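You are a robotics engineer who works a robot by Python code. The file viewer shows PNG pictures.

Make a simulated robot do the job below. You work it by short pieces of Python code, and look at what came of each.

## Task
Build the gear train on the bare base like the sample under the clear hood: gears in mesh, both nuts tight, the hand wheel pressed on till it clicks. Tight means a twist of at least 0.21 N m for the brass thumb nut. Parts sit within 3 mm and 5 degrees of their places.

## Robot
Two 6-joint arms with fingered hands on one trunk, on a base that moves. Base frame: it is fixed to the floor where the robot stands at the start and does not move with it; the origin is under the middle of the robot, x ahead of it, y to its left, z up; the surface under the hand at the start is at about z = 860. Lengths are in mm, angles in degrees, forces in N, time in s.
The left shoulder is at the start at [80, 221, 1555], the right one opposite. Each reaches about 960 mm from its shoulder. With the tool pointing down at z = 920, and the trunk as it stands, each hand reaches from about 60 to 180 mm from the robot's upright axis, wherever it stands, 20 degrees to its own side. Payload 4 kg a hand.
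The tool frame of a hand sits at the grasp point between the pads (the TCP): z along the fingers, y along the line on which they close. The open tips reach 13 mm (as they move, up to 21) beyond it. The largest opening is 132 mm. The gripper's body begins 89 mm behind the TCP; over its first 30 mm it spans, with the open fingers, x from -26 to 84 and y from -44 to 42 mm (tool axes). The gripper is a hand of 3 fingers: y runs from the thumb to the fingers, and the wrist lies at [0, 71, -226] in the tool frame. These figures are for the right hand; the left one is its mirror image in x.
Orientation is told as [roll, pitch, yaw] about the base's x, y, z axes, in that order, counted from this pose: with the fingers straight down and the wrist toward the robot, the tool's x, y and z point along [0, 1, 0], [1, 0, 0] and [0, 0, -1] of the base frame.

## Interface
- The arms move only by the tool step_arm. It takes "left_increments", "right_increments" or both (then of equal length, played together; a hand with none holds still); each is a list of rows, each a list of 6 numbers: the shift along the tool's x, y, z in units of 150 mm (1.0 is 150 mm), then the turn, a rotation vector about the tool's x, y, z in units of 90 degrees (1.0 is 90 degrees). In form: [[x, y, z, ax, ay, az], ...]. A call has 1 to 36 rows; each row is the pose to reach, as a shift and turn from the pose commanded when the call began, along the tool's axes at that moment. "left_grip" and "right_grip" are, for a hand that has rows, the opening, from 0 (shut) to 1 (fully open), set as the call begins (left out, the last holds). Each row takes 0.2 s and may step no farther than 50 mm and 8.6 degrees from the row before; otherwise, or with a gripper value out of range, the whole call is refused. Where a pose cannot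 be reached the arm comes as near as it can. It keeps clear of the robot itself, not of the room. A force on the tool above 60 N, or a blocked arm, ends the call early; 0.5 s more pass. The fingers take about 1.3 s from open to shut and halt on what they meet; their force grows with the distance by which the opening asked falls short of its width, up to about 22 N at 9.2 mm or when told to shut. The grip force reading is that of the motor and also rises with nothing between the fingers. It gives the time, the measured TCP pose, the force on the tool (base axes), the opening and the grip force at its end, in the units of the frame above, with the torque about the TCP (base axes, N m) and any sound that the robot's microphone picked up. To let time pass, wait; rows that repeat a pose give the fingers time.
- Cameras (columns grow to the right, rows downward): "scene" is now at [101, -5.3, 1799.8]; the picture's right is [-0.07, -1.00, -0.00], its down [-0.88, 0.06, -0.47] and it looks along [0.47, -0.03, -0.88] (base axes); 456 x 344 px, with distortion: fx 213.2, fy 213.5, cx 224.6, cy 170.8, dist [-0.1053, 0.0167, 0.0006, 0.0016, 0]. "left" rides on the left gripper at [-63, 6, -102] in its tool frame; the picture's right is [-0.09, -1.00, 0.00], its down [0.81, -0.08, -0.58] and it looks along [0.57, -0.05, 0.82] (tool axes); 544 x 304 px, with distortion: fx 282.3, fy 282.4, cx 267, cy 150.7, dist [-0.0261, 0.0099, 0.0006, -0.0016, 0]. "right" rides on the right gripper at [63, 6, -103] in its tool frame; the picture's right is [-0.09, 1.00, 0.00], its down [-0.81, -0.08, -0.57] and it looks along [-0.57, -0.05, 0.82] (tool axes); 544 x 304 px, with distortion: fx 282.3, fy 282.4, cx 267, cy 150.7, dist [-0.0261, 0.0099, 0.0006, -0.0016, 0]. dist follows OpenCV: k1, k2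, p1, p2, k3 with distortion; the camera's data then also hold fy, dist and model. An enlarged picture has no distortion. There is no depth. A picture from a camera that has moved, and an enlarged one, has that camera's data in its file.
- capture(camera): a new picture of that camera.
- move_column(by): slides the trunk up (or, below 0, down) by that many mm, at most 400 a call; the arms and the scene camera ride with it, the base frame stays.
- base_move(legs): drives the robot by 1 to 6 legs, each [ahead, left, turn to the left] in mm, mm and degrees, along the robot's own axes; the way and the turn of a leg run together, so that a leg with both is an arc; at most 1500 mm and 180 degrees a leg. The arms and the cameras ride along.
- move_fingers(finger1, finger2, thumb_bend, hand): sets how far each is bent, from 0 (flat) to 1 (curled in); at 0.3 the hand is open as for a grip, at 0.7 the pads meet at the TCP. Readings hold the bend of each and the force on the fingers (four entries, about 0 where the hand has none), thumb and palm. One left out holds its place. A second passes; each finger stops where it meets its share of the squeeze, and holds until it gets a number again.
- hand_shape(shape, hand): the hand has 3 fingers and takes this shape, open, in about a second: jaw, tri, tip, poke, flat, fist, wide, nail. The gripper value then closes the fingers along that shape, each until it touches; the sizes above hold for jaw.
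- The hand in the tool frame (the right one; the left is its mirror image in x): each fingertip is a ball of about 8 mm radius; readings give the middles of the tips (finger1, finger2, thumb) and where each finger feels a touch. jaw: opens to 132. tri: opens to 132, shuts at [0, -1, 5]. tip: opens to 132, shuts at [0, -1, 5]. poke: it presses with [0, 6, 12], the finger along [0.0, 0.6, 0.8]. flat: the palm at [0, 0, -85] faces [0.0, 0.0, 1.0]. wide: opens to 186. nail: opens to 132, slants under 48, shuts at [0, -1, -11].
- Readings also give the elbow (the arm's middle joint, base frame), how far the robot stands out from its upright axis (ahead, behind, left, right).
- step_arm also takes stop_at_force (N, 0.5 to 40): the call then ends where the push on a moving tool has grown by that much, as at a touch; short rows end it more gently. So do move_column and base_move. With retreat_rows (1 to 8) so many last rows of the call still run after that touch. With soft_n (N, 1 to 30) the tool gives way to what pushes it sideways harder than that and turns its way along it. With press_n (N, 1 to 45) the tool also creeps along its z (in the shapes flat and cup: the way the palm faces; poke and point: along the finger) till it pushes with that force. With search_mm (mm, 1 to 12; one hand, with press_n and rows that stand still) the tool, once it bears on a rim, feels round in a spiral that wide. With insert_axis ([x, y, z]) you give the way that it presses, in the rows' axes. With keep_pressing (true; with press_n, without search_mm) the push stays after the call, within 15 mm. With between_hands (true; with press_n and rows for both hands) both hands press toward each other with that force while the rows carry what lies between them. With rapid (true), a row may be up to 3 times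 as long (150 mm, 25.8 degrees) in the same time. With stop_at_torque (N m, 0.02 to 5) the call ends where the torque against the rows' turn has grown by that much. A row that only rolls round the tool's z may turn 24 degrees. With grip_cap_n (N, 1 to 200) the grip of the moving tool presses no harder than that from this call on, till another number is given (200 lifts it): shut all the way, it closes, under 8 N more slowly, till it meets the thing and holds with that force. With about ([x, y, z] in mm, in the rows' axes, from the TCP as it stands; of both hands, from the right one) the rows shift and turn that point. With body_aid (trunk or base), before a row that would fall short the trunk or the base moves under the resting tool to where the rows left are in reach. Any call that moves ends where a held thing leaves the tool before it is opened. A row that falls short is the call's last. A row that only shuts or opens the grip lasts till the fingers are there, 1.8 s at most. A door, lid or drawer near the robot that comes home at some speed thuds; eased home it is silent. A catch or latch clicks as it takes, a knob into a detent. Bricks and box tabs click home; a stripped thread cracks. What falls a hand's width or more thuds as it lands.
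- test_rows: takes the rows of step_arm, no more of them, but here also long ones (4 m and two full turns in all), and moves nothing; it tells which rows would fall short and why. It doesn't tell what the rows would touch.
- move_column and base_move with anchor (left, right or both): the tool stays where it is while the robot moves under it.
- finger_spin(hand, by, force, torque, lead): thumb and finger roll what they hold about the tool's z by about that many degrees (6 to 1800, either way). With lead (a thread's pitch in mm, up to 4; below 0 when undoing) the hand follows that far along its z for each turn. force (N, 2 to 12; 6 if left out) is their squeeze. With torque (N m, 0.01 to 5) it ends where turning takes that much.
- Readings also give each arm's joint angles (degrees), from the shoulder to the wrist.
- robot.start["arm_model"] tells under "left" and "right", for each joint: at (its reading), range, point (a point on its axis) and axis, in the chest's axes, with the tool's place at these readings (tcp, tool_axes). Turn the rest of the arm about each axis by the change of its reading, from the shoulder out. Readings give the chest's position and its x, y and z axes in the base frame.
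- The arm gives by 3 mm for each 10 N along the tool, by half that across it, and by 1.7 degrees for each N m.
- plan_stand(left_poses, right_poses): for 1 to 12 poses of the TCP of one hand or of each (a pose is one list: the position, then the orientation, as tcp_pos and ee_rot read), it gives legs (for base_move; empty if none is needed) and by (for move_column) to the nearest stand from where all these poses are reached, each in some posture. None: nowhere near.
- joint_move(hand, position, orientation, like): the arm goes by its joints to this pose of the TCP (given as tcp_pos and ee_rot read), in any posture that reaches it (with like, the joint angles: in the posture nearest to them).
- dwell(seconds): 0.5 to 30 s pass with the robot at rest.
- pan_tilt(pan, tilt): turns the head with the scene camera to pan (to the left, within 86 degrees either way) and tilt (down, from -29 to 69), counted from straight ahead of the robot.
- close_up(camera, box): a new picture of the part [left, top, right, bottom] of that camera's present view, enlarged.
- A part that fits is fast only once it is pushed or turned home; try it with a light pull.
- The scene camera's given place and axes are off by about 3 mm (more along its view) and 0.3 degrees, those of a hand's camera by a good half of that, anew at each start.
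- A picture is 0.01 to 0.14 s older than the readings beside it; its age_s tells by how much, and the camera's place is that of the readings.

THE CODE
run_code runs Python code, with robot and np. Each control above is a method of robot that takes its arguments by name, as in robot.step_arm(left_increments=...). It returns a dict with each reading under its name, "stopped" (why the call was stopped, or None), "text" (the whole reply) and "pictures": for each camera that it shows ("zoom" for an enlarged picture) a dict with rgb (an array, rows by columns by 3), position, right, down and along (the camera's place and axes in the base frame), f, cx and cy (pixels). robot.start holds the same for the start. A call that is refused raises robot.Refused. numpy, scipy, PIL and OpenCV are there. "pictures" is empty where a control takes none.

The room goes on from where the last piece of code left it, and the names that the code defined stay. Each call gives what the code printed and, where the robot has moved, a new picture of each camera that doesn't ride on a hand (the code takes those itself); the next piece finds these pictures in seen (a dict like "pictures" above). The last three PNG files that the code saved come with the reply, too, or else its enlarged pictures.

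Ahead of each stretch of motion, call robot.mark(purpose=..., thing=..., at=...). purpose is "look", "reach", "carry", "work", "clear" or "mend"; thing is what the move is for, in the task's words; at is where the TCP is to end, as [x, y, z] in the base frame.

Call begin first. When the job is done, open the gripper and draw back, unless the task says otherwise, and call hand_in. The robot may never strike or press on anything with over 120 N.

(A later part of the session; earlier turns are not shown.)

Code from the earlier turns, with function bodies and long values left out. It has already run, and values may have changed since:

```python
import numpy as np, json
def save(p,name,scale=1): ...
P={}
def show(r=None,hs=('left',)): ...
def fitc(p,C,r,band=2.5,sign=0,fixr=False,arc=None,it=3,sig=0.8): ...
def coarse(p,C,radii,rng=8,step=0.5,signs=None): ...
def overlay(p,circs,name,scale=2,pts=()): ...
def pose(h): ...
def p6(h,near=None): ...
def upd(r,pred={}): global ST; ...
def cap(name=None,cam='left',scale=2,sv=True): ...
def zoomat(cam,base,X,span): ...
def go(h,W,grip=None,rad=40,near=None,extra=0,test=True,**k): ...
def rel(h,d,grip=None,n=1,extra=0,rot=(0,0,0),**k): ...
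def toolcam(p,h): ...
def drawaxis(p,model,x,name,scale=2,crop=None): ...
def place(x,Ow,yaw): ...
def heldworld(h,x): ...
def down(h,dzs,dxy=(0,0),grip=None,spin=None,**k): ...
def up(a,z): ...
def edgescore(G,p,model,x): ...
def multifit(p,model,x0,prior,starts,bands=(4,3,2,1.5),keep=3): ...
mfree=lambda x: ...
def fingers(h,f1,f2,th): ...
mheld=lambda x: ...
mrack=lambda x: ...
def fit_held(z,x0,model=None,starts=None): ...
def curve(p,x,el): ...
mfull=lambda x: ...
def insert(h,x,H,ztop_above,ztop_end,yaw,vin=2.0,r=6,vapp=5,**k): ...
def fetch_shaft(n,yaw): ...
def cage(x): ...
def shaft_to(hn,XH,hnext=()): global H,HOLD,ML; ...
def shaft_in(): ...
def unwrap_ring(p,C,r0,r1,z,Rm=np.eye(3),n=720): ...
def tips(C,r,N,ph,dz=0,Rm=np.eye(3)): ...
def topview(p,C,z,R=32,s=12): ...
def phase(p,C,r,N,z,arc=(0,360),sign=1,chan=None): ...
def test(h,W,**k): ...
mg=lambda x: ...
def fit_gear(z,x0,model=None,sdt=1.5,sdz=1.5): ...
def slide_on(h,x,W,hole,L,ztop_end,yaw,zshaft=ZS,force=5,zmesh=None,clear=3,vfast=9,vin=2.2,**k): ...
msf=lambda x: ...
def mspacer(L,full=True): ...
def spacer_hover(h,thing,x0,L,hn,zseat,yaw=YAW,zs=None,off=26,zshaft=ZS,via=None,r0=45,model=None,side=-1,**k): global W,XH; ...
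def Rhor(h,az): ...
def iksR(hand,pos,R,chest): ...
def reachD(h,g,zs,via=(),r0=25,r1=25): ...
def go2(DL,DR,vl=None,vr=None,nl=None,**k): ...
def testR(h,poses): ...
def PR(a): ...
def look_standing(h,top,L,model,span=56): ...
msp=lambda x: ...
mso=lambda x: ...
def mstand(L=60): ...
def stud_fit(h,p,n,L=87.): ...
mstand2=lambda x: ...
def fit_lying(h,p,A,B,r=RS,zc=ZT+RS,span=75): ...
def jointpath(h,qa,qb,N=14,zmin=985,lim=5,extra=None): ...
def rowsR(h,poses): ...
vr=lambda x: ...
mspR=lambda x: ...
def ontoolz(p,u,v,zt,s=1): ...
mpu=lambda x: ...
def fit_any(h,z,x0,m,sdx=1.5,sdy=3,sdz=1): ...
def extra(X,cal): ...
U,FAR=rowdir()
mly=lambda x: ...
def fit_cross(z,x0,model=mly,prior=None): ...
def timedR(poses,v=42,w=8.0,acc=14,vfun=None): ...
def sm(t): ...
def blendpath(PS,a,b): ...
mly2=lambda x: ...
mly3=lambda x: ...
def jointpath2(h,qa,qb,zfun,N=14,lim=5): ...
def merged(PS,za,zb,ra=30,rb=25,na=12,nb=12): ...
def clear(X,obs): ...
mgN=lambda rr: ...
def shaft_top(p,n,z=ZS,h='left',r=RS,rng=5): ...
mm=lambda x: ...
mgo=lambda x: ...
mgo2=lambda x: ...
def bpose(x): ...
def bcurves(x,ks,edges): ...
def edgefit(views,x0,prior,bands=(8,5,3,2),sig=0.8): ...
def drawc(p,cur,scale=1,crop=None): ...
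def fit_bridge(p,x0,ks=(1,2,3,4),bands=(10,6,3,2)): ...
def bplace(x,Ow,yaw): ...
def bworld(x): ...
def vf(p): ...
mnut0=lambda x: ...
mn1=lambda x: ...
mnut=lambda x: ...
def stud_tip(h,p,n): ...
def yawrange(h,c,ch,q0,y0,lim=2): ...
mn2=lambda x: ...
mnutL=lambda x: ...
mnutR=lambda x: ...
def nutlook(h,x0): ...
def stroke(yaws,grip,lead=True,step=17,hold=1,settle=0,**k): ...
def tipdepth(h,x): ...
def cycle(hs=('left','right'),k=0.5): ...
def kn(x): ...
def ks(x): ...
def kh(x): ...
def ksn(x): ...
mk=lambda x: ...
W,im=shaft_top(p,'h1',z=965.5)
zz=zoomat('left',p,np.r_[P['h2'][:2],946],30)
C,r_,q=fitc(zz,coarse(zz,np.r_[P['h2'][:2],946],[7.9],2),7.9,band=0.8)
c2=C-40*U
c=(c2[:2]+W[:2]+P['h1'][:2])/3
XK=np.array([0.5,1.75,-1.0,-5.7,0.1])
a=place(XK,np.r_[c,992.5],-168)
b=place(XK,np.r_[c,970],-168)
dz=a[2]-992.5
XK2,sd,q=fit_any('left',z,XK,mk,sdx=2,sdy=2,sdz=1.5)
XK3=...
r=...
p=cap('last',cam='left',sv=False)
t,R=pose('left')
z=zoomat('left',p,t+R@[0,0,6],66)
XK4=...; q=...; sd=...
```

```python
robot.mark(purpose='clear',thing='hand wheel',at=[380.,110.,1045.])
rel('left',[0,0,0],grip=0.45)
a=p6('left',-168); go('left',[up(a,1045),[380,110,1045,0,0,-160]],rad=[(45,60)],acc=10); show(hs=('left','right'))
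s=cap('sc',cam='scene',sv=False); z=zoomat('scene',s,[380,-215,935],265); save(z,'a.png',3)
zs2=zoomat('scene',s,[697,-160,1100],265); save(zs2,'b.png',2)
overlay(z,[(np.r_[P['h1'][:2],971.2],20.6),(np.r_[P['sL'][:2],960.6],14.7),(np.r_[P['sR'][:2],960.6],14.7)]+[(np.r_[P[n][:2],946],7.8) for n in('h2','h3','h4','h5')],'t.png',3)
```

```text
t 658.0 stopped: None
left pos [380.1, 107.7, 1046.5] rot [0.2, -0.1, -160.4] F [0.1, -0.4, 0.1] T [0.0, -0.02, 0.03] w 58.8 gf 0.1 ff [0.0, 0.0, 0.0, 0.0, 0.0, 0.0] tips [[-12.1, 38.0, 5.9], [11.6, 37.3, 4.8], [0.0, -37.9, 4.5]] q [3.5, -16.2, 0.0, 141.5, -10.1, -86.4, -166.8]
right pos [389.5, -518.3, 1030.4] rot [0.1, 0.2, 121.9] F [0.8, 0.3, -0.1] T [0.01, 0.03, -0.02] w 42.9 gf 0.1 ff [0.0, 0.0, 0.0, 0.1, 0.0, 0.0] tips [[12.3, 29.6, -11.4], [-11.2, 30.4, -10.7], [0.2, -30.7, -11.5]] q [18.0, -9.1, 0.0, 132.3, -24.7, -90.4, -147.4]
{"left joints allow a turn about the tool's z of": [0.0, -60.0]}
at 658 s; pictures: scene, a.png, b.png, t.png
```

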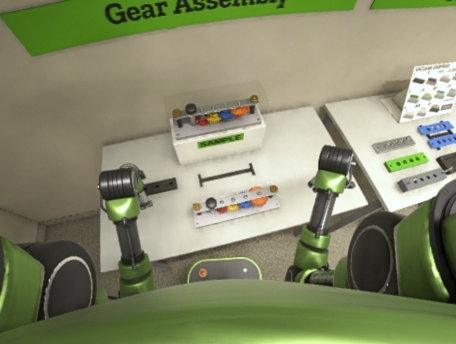

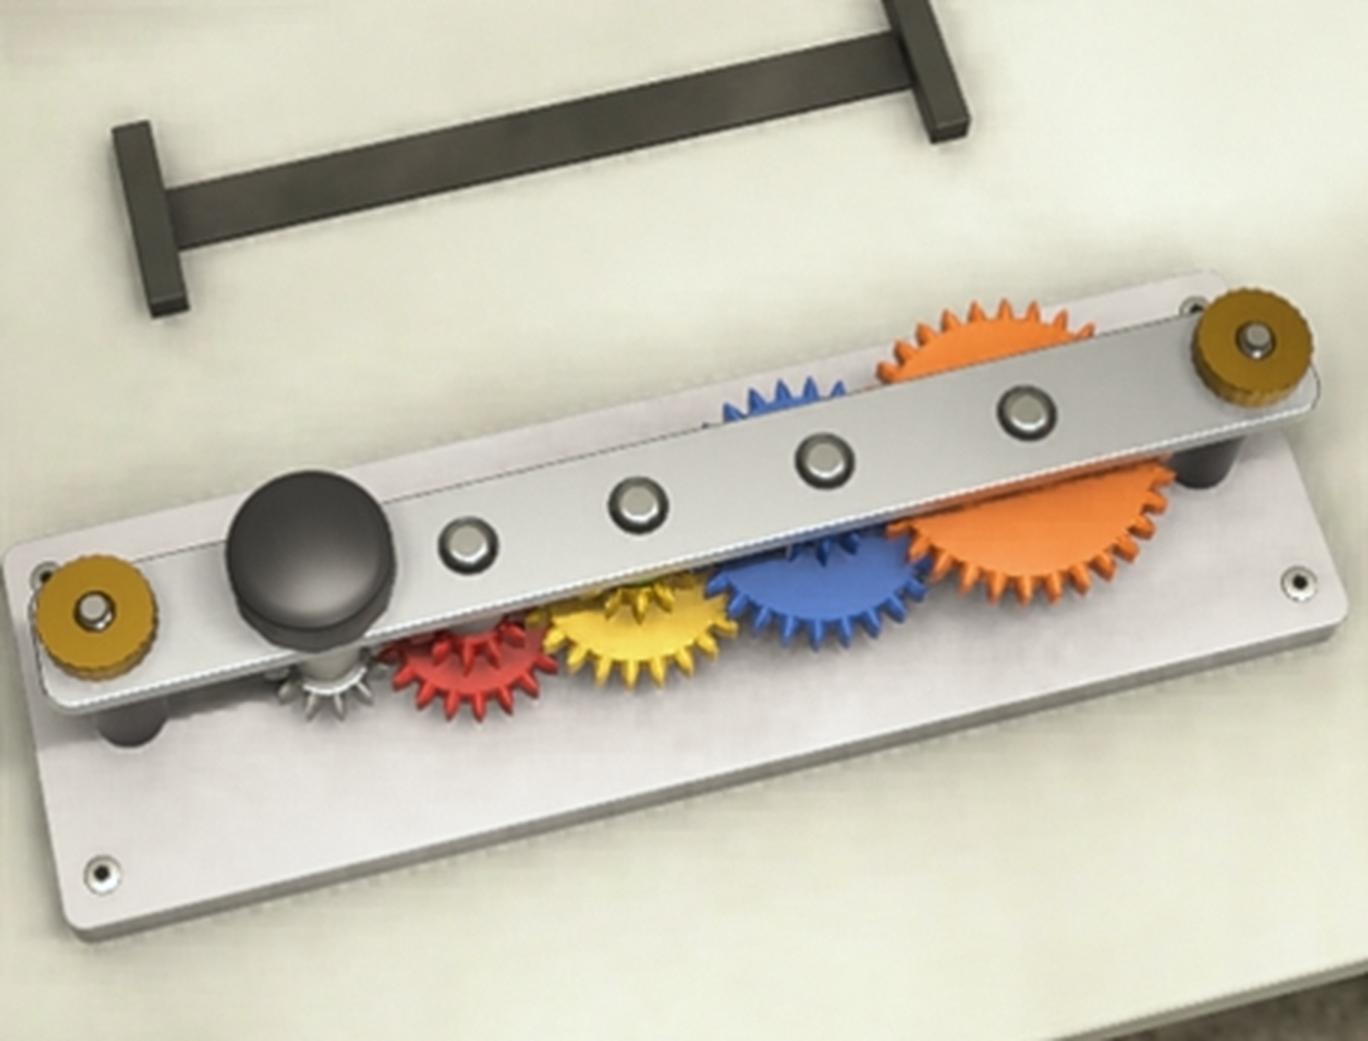

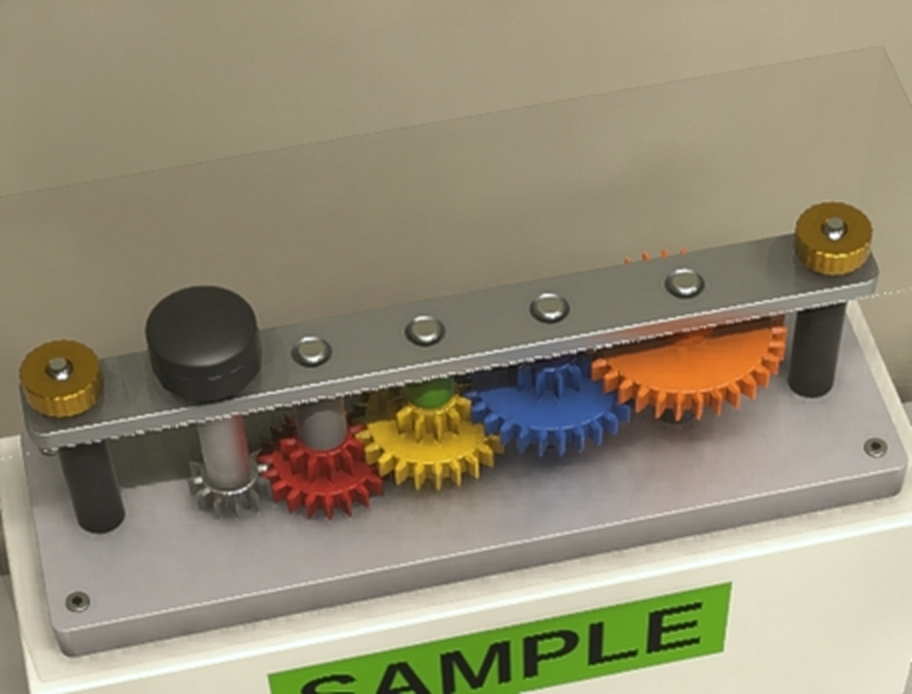

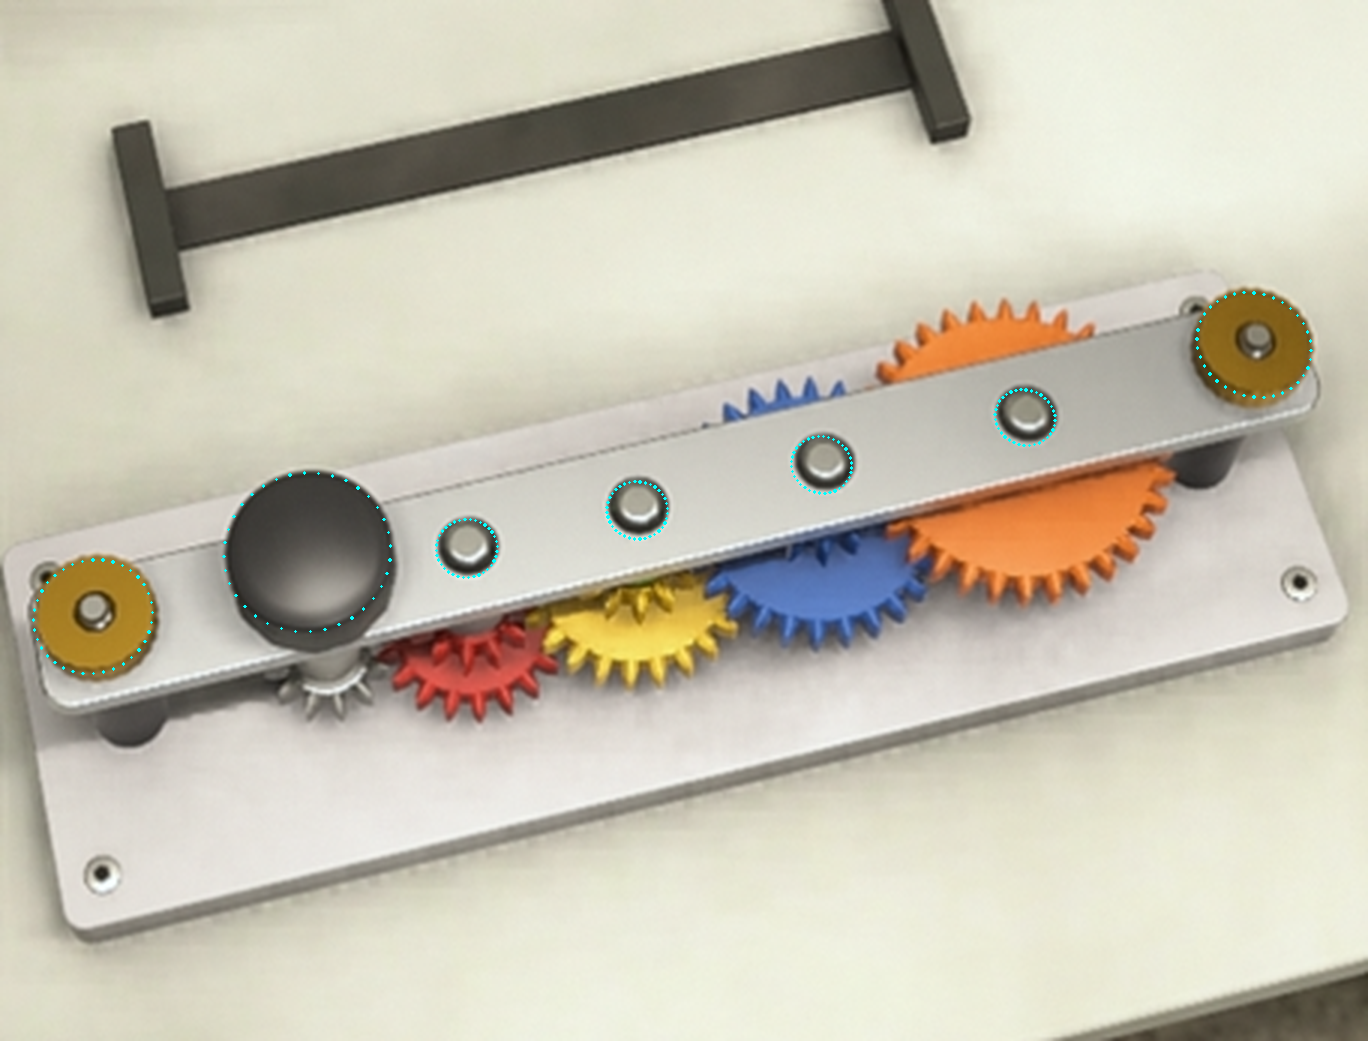

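Request:
hand_in()

```text
Handed in.
```

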